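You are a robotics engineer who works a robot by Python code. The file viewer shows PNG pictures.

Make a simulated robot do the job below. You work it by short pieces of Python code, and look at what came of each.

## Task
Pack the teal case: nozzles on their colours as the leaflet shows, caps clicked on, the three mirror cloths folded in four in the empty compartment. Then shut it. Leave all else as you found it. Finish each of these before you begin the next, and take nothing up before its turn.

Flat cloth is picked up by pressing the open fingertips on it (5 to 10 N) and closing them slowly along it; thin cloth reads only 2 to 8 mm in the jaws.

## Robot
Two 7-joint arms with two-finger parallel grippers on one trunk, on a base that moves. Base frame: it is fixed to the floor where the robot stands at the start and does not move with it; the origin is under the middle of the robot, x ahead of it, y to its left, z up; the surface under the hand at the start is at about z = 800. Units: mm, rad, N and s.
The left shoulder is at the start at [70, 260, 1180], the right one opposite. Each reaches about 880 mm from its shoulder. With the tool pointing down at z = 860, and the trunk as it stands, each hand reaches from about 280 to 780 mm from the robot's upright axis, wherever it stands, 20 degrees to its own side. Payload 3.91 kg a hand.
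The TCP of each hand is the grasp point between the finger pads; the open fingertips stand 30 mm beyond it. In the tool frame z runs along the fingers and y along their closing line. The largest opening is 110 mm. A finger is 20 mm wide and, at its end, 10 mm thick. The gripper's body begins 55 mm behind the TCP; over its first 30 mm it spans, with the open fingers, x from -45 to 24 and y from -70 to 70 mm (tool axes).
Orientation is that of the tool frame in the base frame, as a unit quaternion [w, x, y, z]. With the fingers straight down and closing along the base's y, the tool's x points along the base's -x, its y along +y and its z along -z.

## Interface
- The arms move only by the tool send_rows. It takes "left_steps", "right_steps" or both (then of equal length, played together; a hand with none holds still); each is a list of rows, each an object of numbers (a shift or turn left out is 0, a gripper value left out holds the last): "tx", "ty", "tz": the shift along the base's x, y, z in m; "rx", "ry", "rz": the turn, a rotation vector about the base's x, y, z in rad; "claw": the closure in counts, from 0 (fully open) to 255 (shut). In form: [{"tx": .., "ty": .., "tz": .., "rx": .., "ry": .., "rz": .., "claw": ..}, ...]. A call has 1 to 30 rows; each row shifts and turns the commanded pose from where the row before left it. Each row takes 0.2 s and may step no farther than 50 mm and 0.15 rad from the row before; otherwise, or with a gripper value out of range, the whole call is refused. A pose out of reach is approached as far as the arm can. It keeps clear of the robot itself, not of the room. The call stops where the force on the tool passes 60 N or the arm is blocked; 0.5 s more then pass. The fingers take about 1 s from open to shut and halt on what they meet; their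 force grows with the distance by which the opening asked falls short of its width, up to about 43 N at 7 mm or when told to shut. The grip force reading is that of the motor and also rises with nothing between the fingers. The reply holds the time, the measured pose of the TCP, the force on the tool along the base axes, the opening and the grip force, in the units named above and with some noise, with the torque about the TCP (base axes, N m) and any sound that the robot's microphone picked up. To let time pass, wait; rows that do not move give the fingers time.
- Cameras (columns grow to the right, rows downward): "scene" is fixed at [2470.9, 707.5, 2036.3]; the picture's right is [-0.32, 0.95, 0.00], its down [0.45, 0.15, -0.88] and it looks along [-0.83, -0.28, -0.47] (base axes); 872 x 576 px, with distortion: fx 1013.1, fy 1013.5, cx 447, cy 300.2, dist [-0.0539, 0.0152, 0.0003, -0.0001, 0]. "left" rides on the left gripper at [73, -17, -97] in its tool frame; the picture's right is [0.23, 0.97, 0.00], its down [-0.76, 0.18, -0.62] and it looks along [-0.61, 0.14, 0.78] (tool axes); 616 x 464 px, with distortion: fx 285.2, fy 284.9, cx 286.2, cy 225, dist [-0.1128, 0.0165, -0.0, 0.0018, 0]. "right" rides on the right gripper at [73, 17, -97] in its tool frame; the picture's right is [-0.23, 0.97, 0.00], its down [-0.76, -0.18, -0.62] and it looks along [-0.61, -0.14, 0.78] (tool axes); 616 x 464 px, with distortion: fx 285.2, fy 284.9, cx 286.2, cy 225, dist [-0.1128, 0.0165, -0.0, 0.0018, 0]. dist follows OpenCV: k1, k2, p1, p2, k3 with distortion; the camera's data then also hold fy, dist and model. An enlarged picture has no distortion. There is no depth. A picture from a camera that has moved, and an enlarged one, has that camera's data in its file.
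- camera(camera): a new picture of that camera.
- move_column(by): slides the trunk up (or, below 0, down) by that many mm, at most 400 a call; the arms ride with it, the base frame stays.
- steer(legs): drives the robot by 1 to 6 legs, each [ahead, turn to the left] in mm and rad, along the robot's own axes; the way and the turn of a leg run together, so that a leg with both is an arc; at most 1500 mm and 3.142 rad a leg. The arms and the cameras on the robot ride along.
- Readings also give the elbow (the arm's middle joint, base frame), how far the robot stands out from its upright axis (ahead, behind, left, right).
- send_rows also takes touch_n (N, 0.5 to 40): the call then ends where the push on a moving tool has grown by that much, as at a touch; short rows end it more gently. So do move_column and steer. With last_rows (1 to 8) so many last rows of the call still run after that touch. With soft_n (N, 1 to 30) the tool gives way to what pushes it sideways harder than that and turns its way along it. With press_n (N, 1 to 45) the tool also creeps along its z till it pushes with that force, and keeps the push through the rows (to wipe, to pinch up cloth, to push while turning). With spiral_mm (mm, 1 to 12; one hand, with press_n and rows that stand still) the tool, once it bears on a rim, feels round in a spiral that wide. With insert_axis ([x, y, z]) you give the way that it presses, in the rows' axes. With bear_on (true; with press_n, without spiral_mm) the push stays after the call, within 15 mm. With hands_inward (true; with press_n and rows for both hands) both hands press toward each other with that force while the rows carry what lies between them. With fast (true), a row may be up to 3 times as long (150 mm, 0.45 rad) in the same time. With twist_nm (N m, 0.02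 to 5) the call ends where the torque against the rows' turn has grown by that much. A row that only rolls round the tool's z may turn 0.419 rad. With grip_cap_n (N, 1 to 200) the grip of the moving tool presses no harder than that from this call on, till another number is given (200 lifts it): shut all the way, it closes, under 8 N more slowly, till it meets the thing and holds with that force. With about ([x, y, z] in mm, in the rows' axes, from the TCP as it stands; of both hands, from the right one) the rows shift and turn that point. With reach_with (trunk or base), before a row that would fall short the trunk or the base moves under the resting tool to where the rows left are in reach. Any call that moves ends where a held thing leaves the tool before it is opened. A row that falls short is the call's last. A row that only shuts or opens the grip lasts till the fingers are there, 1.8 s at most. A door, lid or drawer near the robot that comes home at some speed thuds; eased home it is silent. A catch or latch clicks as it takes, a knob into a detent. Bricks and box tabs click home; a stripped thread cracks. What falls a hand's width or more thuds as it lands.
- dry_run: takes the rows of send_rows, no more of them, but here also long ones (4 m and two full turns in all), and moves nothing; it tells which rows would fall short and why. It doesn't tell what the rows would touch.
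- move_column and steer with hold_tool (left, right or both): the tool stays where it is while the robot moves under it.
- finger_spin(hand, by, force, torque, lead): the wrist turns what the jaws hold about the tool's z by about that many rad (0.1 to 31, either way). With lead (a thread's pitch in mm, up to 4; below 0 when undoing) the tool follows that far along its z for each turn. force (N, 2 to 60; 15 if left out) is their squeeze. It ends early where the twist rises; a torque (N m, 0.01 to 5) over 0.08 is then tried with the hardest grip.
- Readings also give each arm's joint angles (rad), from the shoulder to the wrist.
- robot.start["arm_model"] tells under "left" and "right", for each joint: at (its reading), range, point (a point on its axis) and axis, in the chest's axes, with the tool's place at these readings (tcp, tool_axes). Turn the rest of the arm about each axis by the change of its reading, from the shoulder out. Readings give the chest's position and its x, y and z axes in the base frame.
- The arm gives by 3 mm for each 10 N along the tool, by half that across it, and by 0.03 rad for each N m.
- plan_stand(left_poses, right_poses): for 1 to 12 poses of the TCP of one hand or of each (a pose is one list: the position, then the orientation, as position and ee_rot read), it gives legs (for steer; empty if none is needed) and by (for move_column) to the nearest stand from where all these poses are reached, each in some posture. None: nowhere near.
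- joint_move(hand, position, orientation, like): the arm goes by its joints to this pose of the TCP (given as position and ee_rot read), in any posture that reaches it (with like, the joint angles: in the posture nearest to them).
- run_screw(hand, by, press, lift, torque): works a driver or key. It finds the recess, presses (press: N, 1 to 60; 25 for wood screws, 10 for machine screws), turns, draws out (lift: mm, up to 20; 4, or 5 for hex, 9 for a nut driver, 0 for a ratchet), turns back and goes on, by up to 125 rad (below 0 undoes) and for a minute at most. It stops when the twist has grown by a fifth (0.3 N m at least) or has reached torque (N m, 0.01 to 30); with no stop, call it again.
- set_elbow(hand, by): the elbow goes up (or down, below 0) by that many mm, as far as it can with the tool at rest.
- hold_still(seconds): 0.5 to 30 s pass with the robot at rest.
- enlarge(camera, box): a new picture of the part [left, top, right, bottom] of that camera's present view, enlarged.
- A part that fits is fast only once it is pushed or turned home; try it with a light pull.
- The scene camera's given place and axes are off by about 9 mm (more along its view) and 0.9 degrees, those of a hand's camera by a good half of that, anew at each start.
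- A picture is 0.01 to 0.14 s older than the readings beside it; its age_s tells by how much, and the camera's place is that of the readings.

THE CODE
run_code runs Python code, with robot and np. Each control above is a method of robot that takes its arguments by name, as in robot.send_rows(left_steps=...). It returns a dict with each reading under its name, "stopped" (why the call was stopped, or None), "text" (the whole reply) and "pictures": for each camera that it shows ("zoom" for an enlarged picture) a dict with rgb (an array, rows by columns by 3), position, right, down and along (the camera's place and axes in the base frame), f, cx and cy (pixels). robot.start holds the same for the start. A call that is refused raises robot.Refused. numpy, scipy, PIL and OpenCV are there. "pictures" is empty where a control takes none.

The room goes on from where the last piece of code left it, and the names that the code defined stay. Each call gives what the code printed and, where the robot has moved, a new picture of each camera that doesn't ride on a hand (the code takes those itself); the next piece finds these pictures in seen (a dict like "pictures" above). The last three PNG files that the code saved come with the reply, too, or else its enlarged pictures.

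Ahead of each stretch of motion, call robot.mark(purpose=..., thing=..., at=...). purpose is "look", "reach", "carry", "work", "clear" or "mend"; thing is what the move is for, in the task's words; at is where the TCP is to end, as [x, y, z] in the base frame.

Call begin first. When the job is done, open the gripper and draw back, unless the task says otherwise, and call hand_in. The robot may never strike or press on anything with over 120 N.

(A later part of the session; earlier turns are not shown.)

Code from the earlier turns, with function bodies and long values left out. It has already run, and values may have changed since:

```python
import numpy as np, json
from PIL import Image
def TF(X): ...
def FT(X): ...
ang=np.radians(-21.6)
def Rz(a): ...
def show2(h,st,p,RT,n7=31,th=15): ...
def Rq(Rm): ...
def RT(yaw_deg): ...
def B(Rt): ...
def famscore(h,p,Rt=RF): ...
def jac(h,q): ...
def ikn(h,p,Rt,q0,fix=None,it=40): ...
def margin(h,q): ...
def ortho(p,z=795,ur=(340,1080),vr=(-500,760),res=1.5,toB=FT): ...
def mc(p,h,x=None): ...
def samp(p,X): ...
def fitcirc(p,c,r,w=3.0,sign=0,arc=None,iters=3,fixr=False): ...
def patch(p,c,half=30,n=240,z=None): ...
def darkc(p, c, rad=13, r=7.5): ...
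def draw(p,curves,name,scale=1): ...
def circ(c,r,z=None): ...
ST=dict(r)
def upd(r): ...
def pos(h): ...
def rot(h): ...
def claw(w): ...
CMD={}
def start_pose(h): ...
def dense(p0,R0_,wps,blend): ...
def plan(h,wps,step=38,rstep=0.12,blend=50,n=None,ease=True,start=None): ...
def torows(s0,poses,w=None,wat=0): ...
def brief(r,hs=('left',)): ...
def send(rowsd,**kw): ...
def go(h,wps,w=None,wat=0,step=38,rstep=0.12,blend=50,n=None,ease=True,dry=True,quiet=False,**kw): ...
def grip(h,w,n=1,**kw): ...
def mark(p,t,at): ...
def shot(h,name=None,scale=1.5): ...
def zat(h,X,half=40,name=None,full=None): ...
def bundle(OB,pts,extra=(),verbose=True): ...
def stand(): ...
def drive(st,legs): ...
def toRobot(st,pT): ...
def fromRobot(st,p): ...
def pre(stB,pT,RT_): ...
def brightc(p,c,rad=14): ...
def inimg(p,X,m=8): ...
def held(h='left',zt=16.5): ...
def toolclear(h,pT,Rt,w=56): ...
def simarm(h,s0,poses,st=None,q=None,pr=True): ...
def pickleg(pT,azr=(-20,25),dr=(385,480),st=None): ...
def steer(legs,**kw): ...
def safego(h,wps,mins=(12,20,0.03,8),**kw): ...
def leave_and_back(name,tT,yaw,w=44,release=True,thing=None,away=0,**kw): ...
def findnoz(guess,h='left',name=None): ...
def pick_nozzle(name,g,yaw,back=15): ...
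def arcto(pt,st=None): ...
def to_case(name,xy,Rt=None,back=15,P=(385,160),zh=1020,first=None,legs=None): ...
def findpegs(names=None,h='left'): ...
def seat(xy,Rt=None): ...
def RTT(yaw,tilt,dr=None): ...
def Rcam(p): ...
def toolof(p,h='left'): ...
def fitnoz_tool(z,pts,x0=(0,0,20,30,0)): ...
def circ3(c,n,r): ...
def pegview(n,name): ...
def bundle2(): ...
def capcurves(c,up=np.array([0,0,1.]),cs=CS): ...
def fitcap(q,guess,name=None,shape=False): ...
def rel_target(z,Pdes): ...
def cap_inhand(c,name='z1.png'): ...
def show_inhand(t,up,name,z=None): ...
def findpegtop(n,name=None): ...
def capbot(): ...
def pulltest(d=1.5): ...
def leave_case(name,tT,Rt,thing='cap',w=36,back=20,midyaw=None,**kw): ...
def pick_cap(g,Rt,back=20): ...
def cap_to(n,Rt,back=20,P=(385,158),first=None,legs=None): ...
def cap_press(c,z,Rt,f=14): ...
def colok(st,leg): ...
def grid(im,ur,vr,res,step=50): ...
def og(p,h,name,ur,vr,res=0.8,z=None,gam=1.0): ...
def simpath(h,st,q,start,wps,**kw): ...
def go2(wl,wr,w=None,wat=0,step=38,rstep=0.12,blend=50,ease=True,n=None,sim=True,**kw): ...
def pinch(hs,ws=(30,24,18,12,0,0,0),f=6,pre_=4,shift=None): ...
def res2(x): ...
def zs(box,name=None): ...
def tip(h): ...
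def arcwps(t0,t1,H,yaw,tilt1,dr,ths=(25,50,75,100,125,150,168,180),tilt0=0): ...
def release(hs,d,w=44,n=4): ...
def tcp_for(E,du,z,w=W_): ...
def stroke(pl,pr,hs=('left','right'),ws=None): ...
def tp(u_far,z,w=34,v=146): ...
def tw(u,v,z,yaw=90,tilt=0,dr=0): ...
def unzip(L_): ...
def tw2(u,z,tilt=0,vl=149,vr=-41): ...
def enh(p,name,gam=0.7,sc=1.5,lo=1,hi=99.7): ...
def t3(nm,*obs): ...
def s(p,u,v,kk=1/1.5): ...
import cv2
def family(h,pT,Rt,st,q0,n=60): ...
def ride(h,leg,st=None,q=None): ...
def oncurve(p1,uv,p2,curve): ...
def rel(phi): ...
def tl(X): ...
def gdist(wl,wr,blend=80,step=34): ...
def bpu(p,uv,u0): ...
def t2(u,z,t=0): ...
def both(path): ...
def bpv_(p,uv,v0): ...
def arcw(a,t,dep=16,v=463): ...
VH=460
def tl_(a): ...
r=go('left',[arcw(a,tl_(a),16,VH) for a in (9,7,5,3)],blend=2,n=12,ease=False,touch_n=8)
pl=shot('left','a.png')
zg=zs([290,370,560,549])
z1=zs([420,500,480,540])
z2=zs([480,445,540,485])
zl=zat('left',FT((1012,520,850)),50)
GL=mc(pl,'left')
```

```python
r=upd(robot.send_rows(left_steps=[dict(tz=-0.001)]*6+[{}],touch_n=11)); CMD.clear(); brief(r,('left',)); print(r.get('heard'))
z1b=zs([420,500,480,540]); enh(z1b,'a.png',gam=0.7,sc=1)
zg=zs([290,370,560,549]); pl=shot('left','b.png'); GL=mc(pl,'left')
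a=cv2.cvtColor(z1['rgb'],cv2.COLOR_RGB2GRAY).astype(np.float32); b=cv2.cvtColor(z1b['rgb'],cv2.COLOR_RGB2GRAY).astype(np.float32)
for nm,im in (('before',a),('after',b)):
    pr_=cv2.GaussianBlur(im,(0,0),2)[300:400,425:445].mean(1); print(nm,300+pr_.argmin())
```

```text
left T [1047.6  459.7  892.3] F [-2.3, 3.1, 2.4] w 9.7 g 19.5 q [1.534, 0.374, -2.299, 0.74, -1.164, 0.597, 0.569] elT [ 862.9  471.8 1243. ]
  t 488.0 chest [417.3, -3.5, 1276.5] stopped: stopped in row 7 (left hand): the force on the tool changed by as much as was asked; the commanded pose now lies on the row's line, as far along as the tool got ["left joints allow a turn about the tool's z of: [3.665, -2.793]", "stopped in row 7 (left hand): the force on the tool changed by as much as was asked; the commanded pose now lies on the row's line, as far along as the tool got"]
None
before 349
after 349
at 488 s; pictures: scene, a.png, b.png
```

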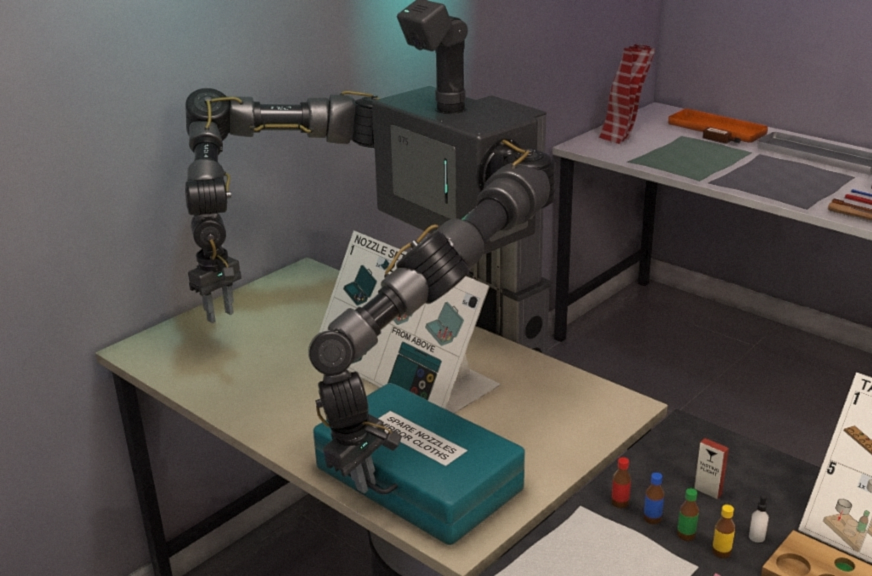

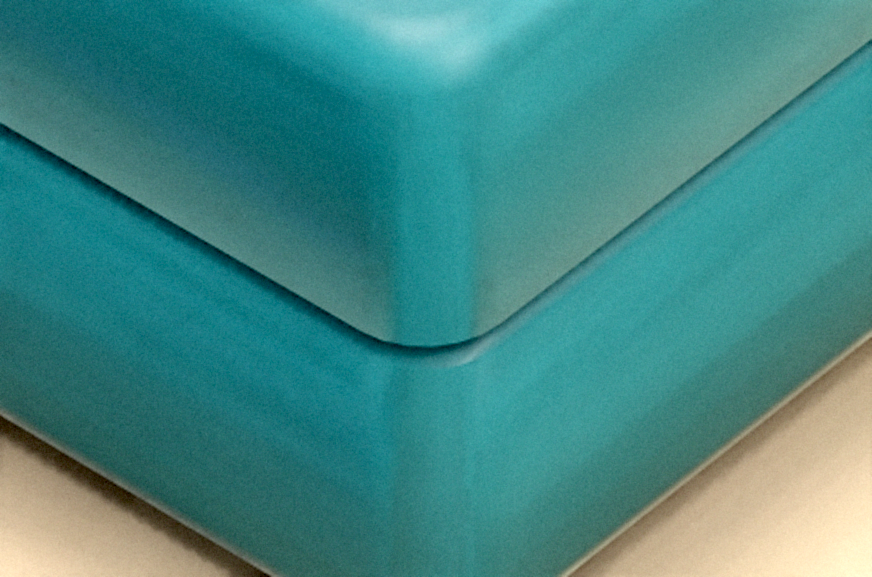

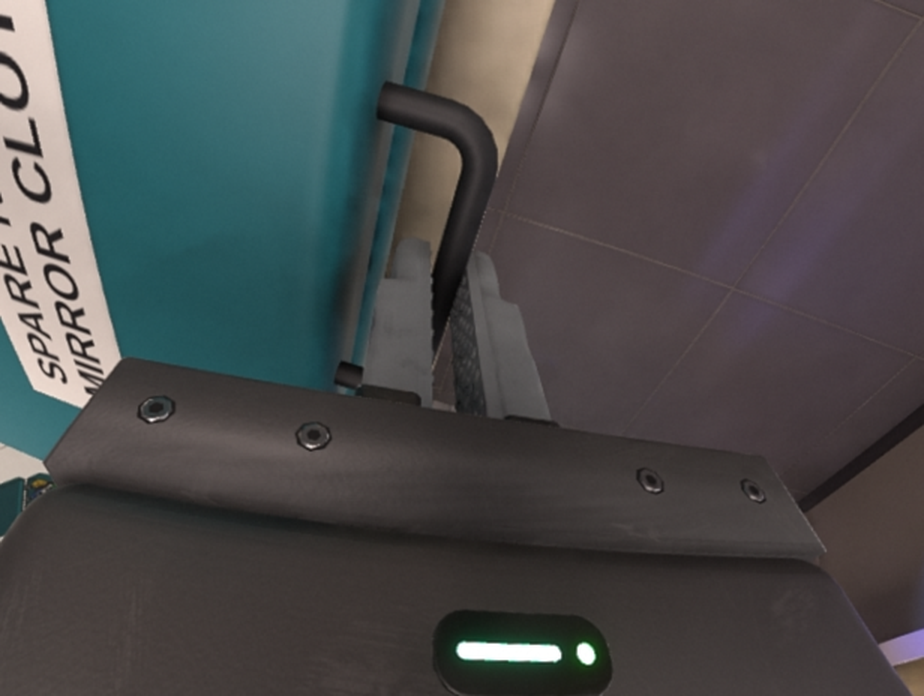

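```python
end=tw(930,440,1030,90,0)
mark('clear','lid of the teal case',end[0])
r=upd(robot.send_rows(left_steps=[dict(claw=claw(24))])); CMD.clear()
p0=TF(pos('left')); Rt=Rz(-ang)@rot('left')
go('left',[(FT(p0-50*Rt[:,2]),None),tw(1010,452,975,90,5),end],w=70,wat=1.2,blend=30)
pl=shot('left','a.png'); zg=zs([280,220,600,560]); enh(zg,'b.png',gam=0.8,sc=1)
p0=robot.start['pictures']['scene']['rgb']; p1=robot.camera(camera='scene')['pictures']['scene']['rgb']
Image.fromarray(np.vstack([p0,p1])).save('c.png')
```

```text
left T [ 931.3  440.3 1058.7] F [0.1, 0.3, 0.2] w 69.8 g 0.1 q [2.014, 0.794, -2.117, 1.876, -1.271, 0.225, 1.15] elT [ 783.6  617.8 1384. ]
  t 491.5 chest [418.2, -4.2, 1276.5] stopped: None ["left joints allow a turn about the tool's z of: [4.189, -1.745]"]
at 491 s; pictures: scene, a.png, b.png, c.png
```

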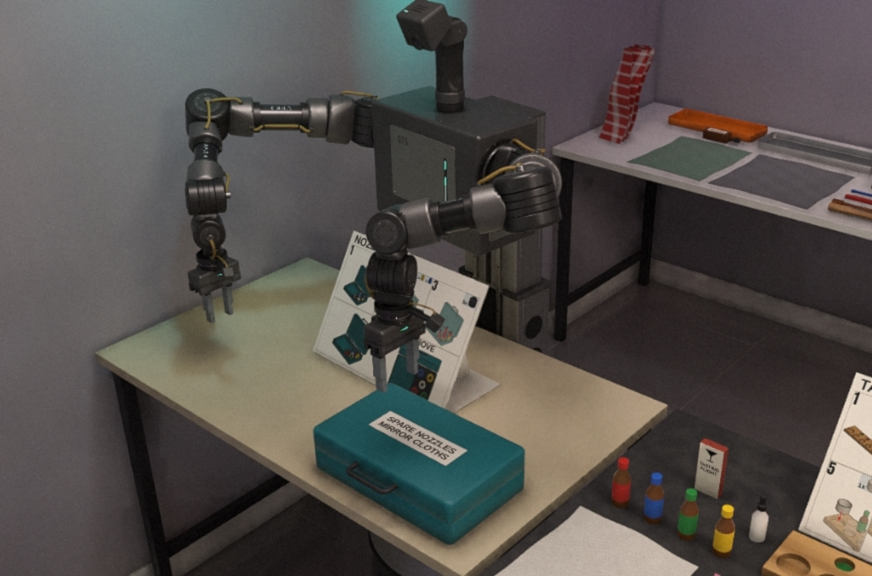

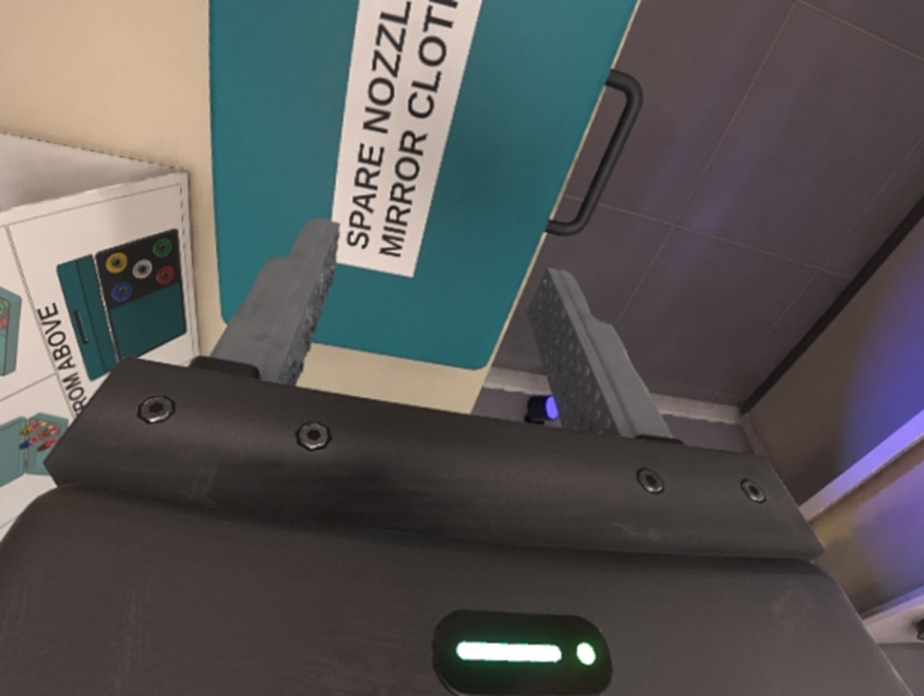

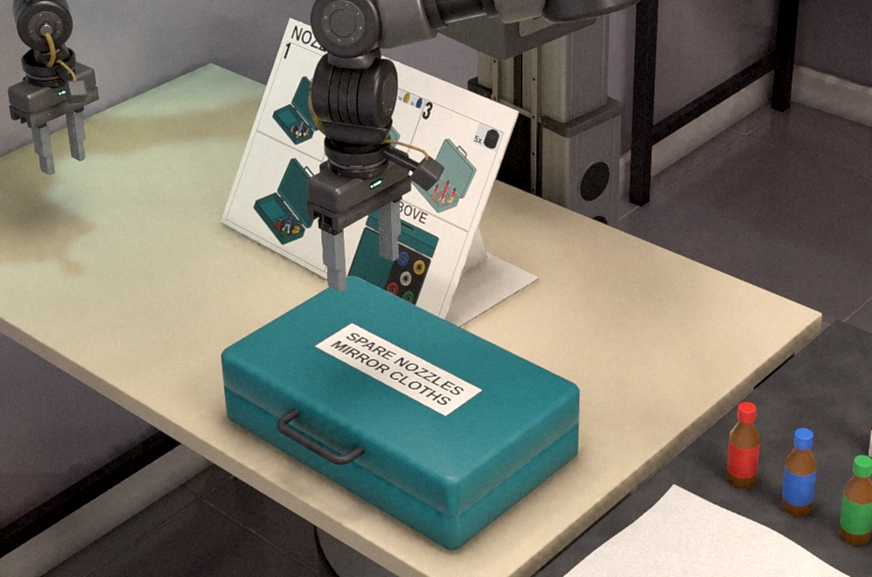

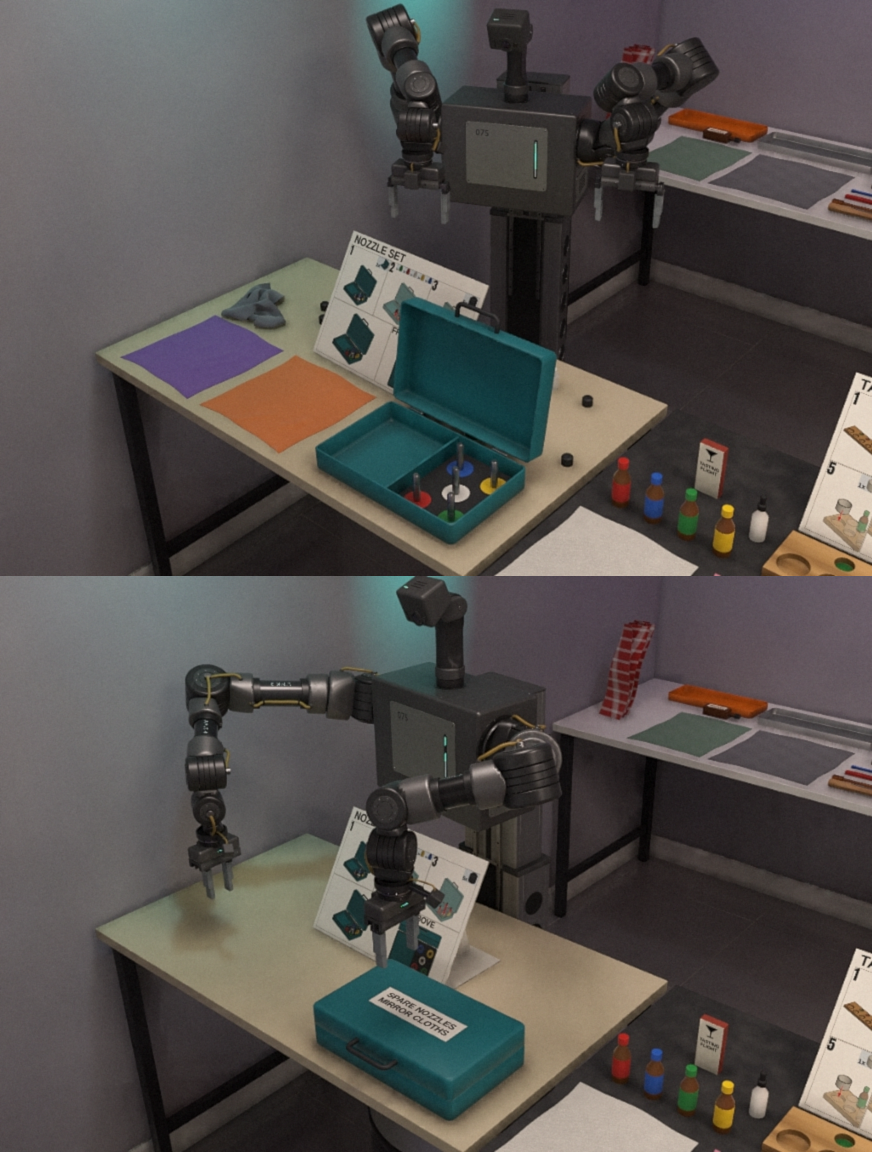

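```python
z=zs([420,500,480,540]); im=cv2.cvtColor(z['rgb'],cv2.COLOR_RGB2GRAY).astype(np.float32)
print('seam row',300+cv2.GaussianBlur(im,(0,0),2)[300:400,425:445].mean(1).argmin())
z=zs([305,405,465,511]); enh(z,'a.png',gam=0.8,sc=1)
```

```text
seam row 349
at 491 s; pictures: a.png
```

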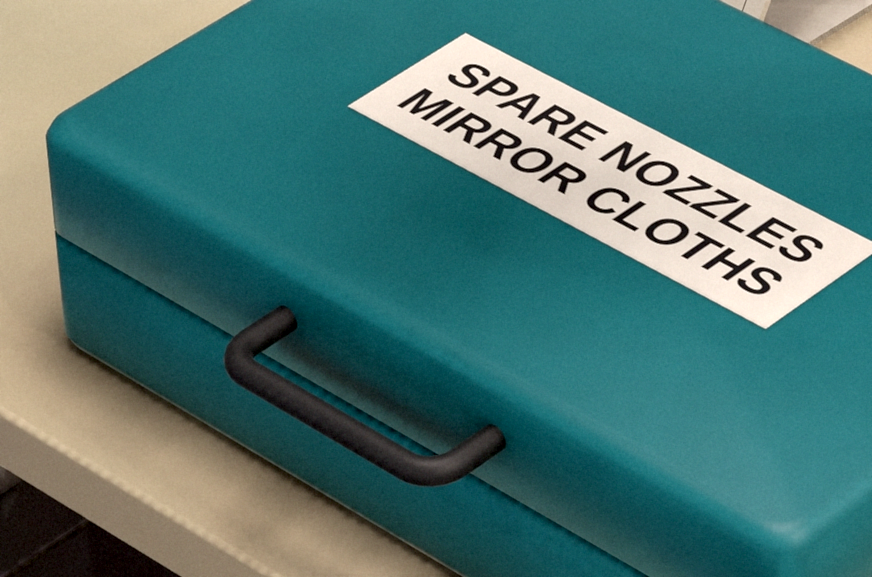

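Request:
hand_in()

```text
Handed in.
```

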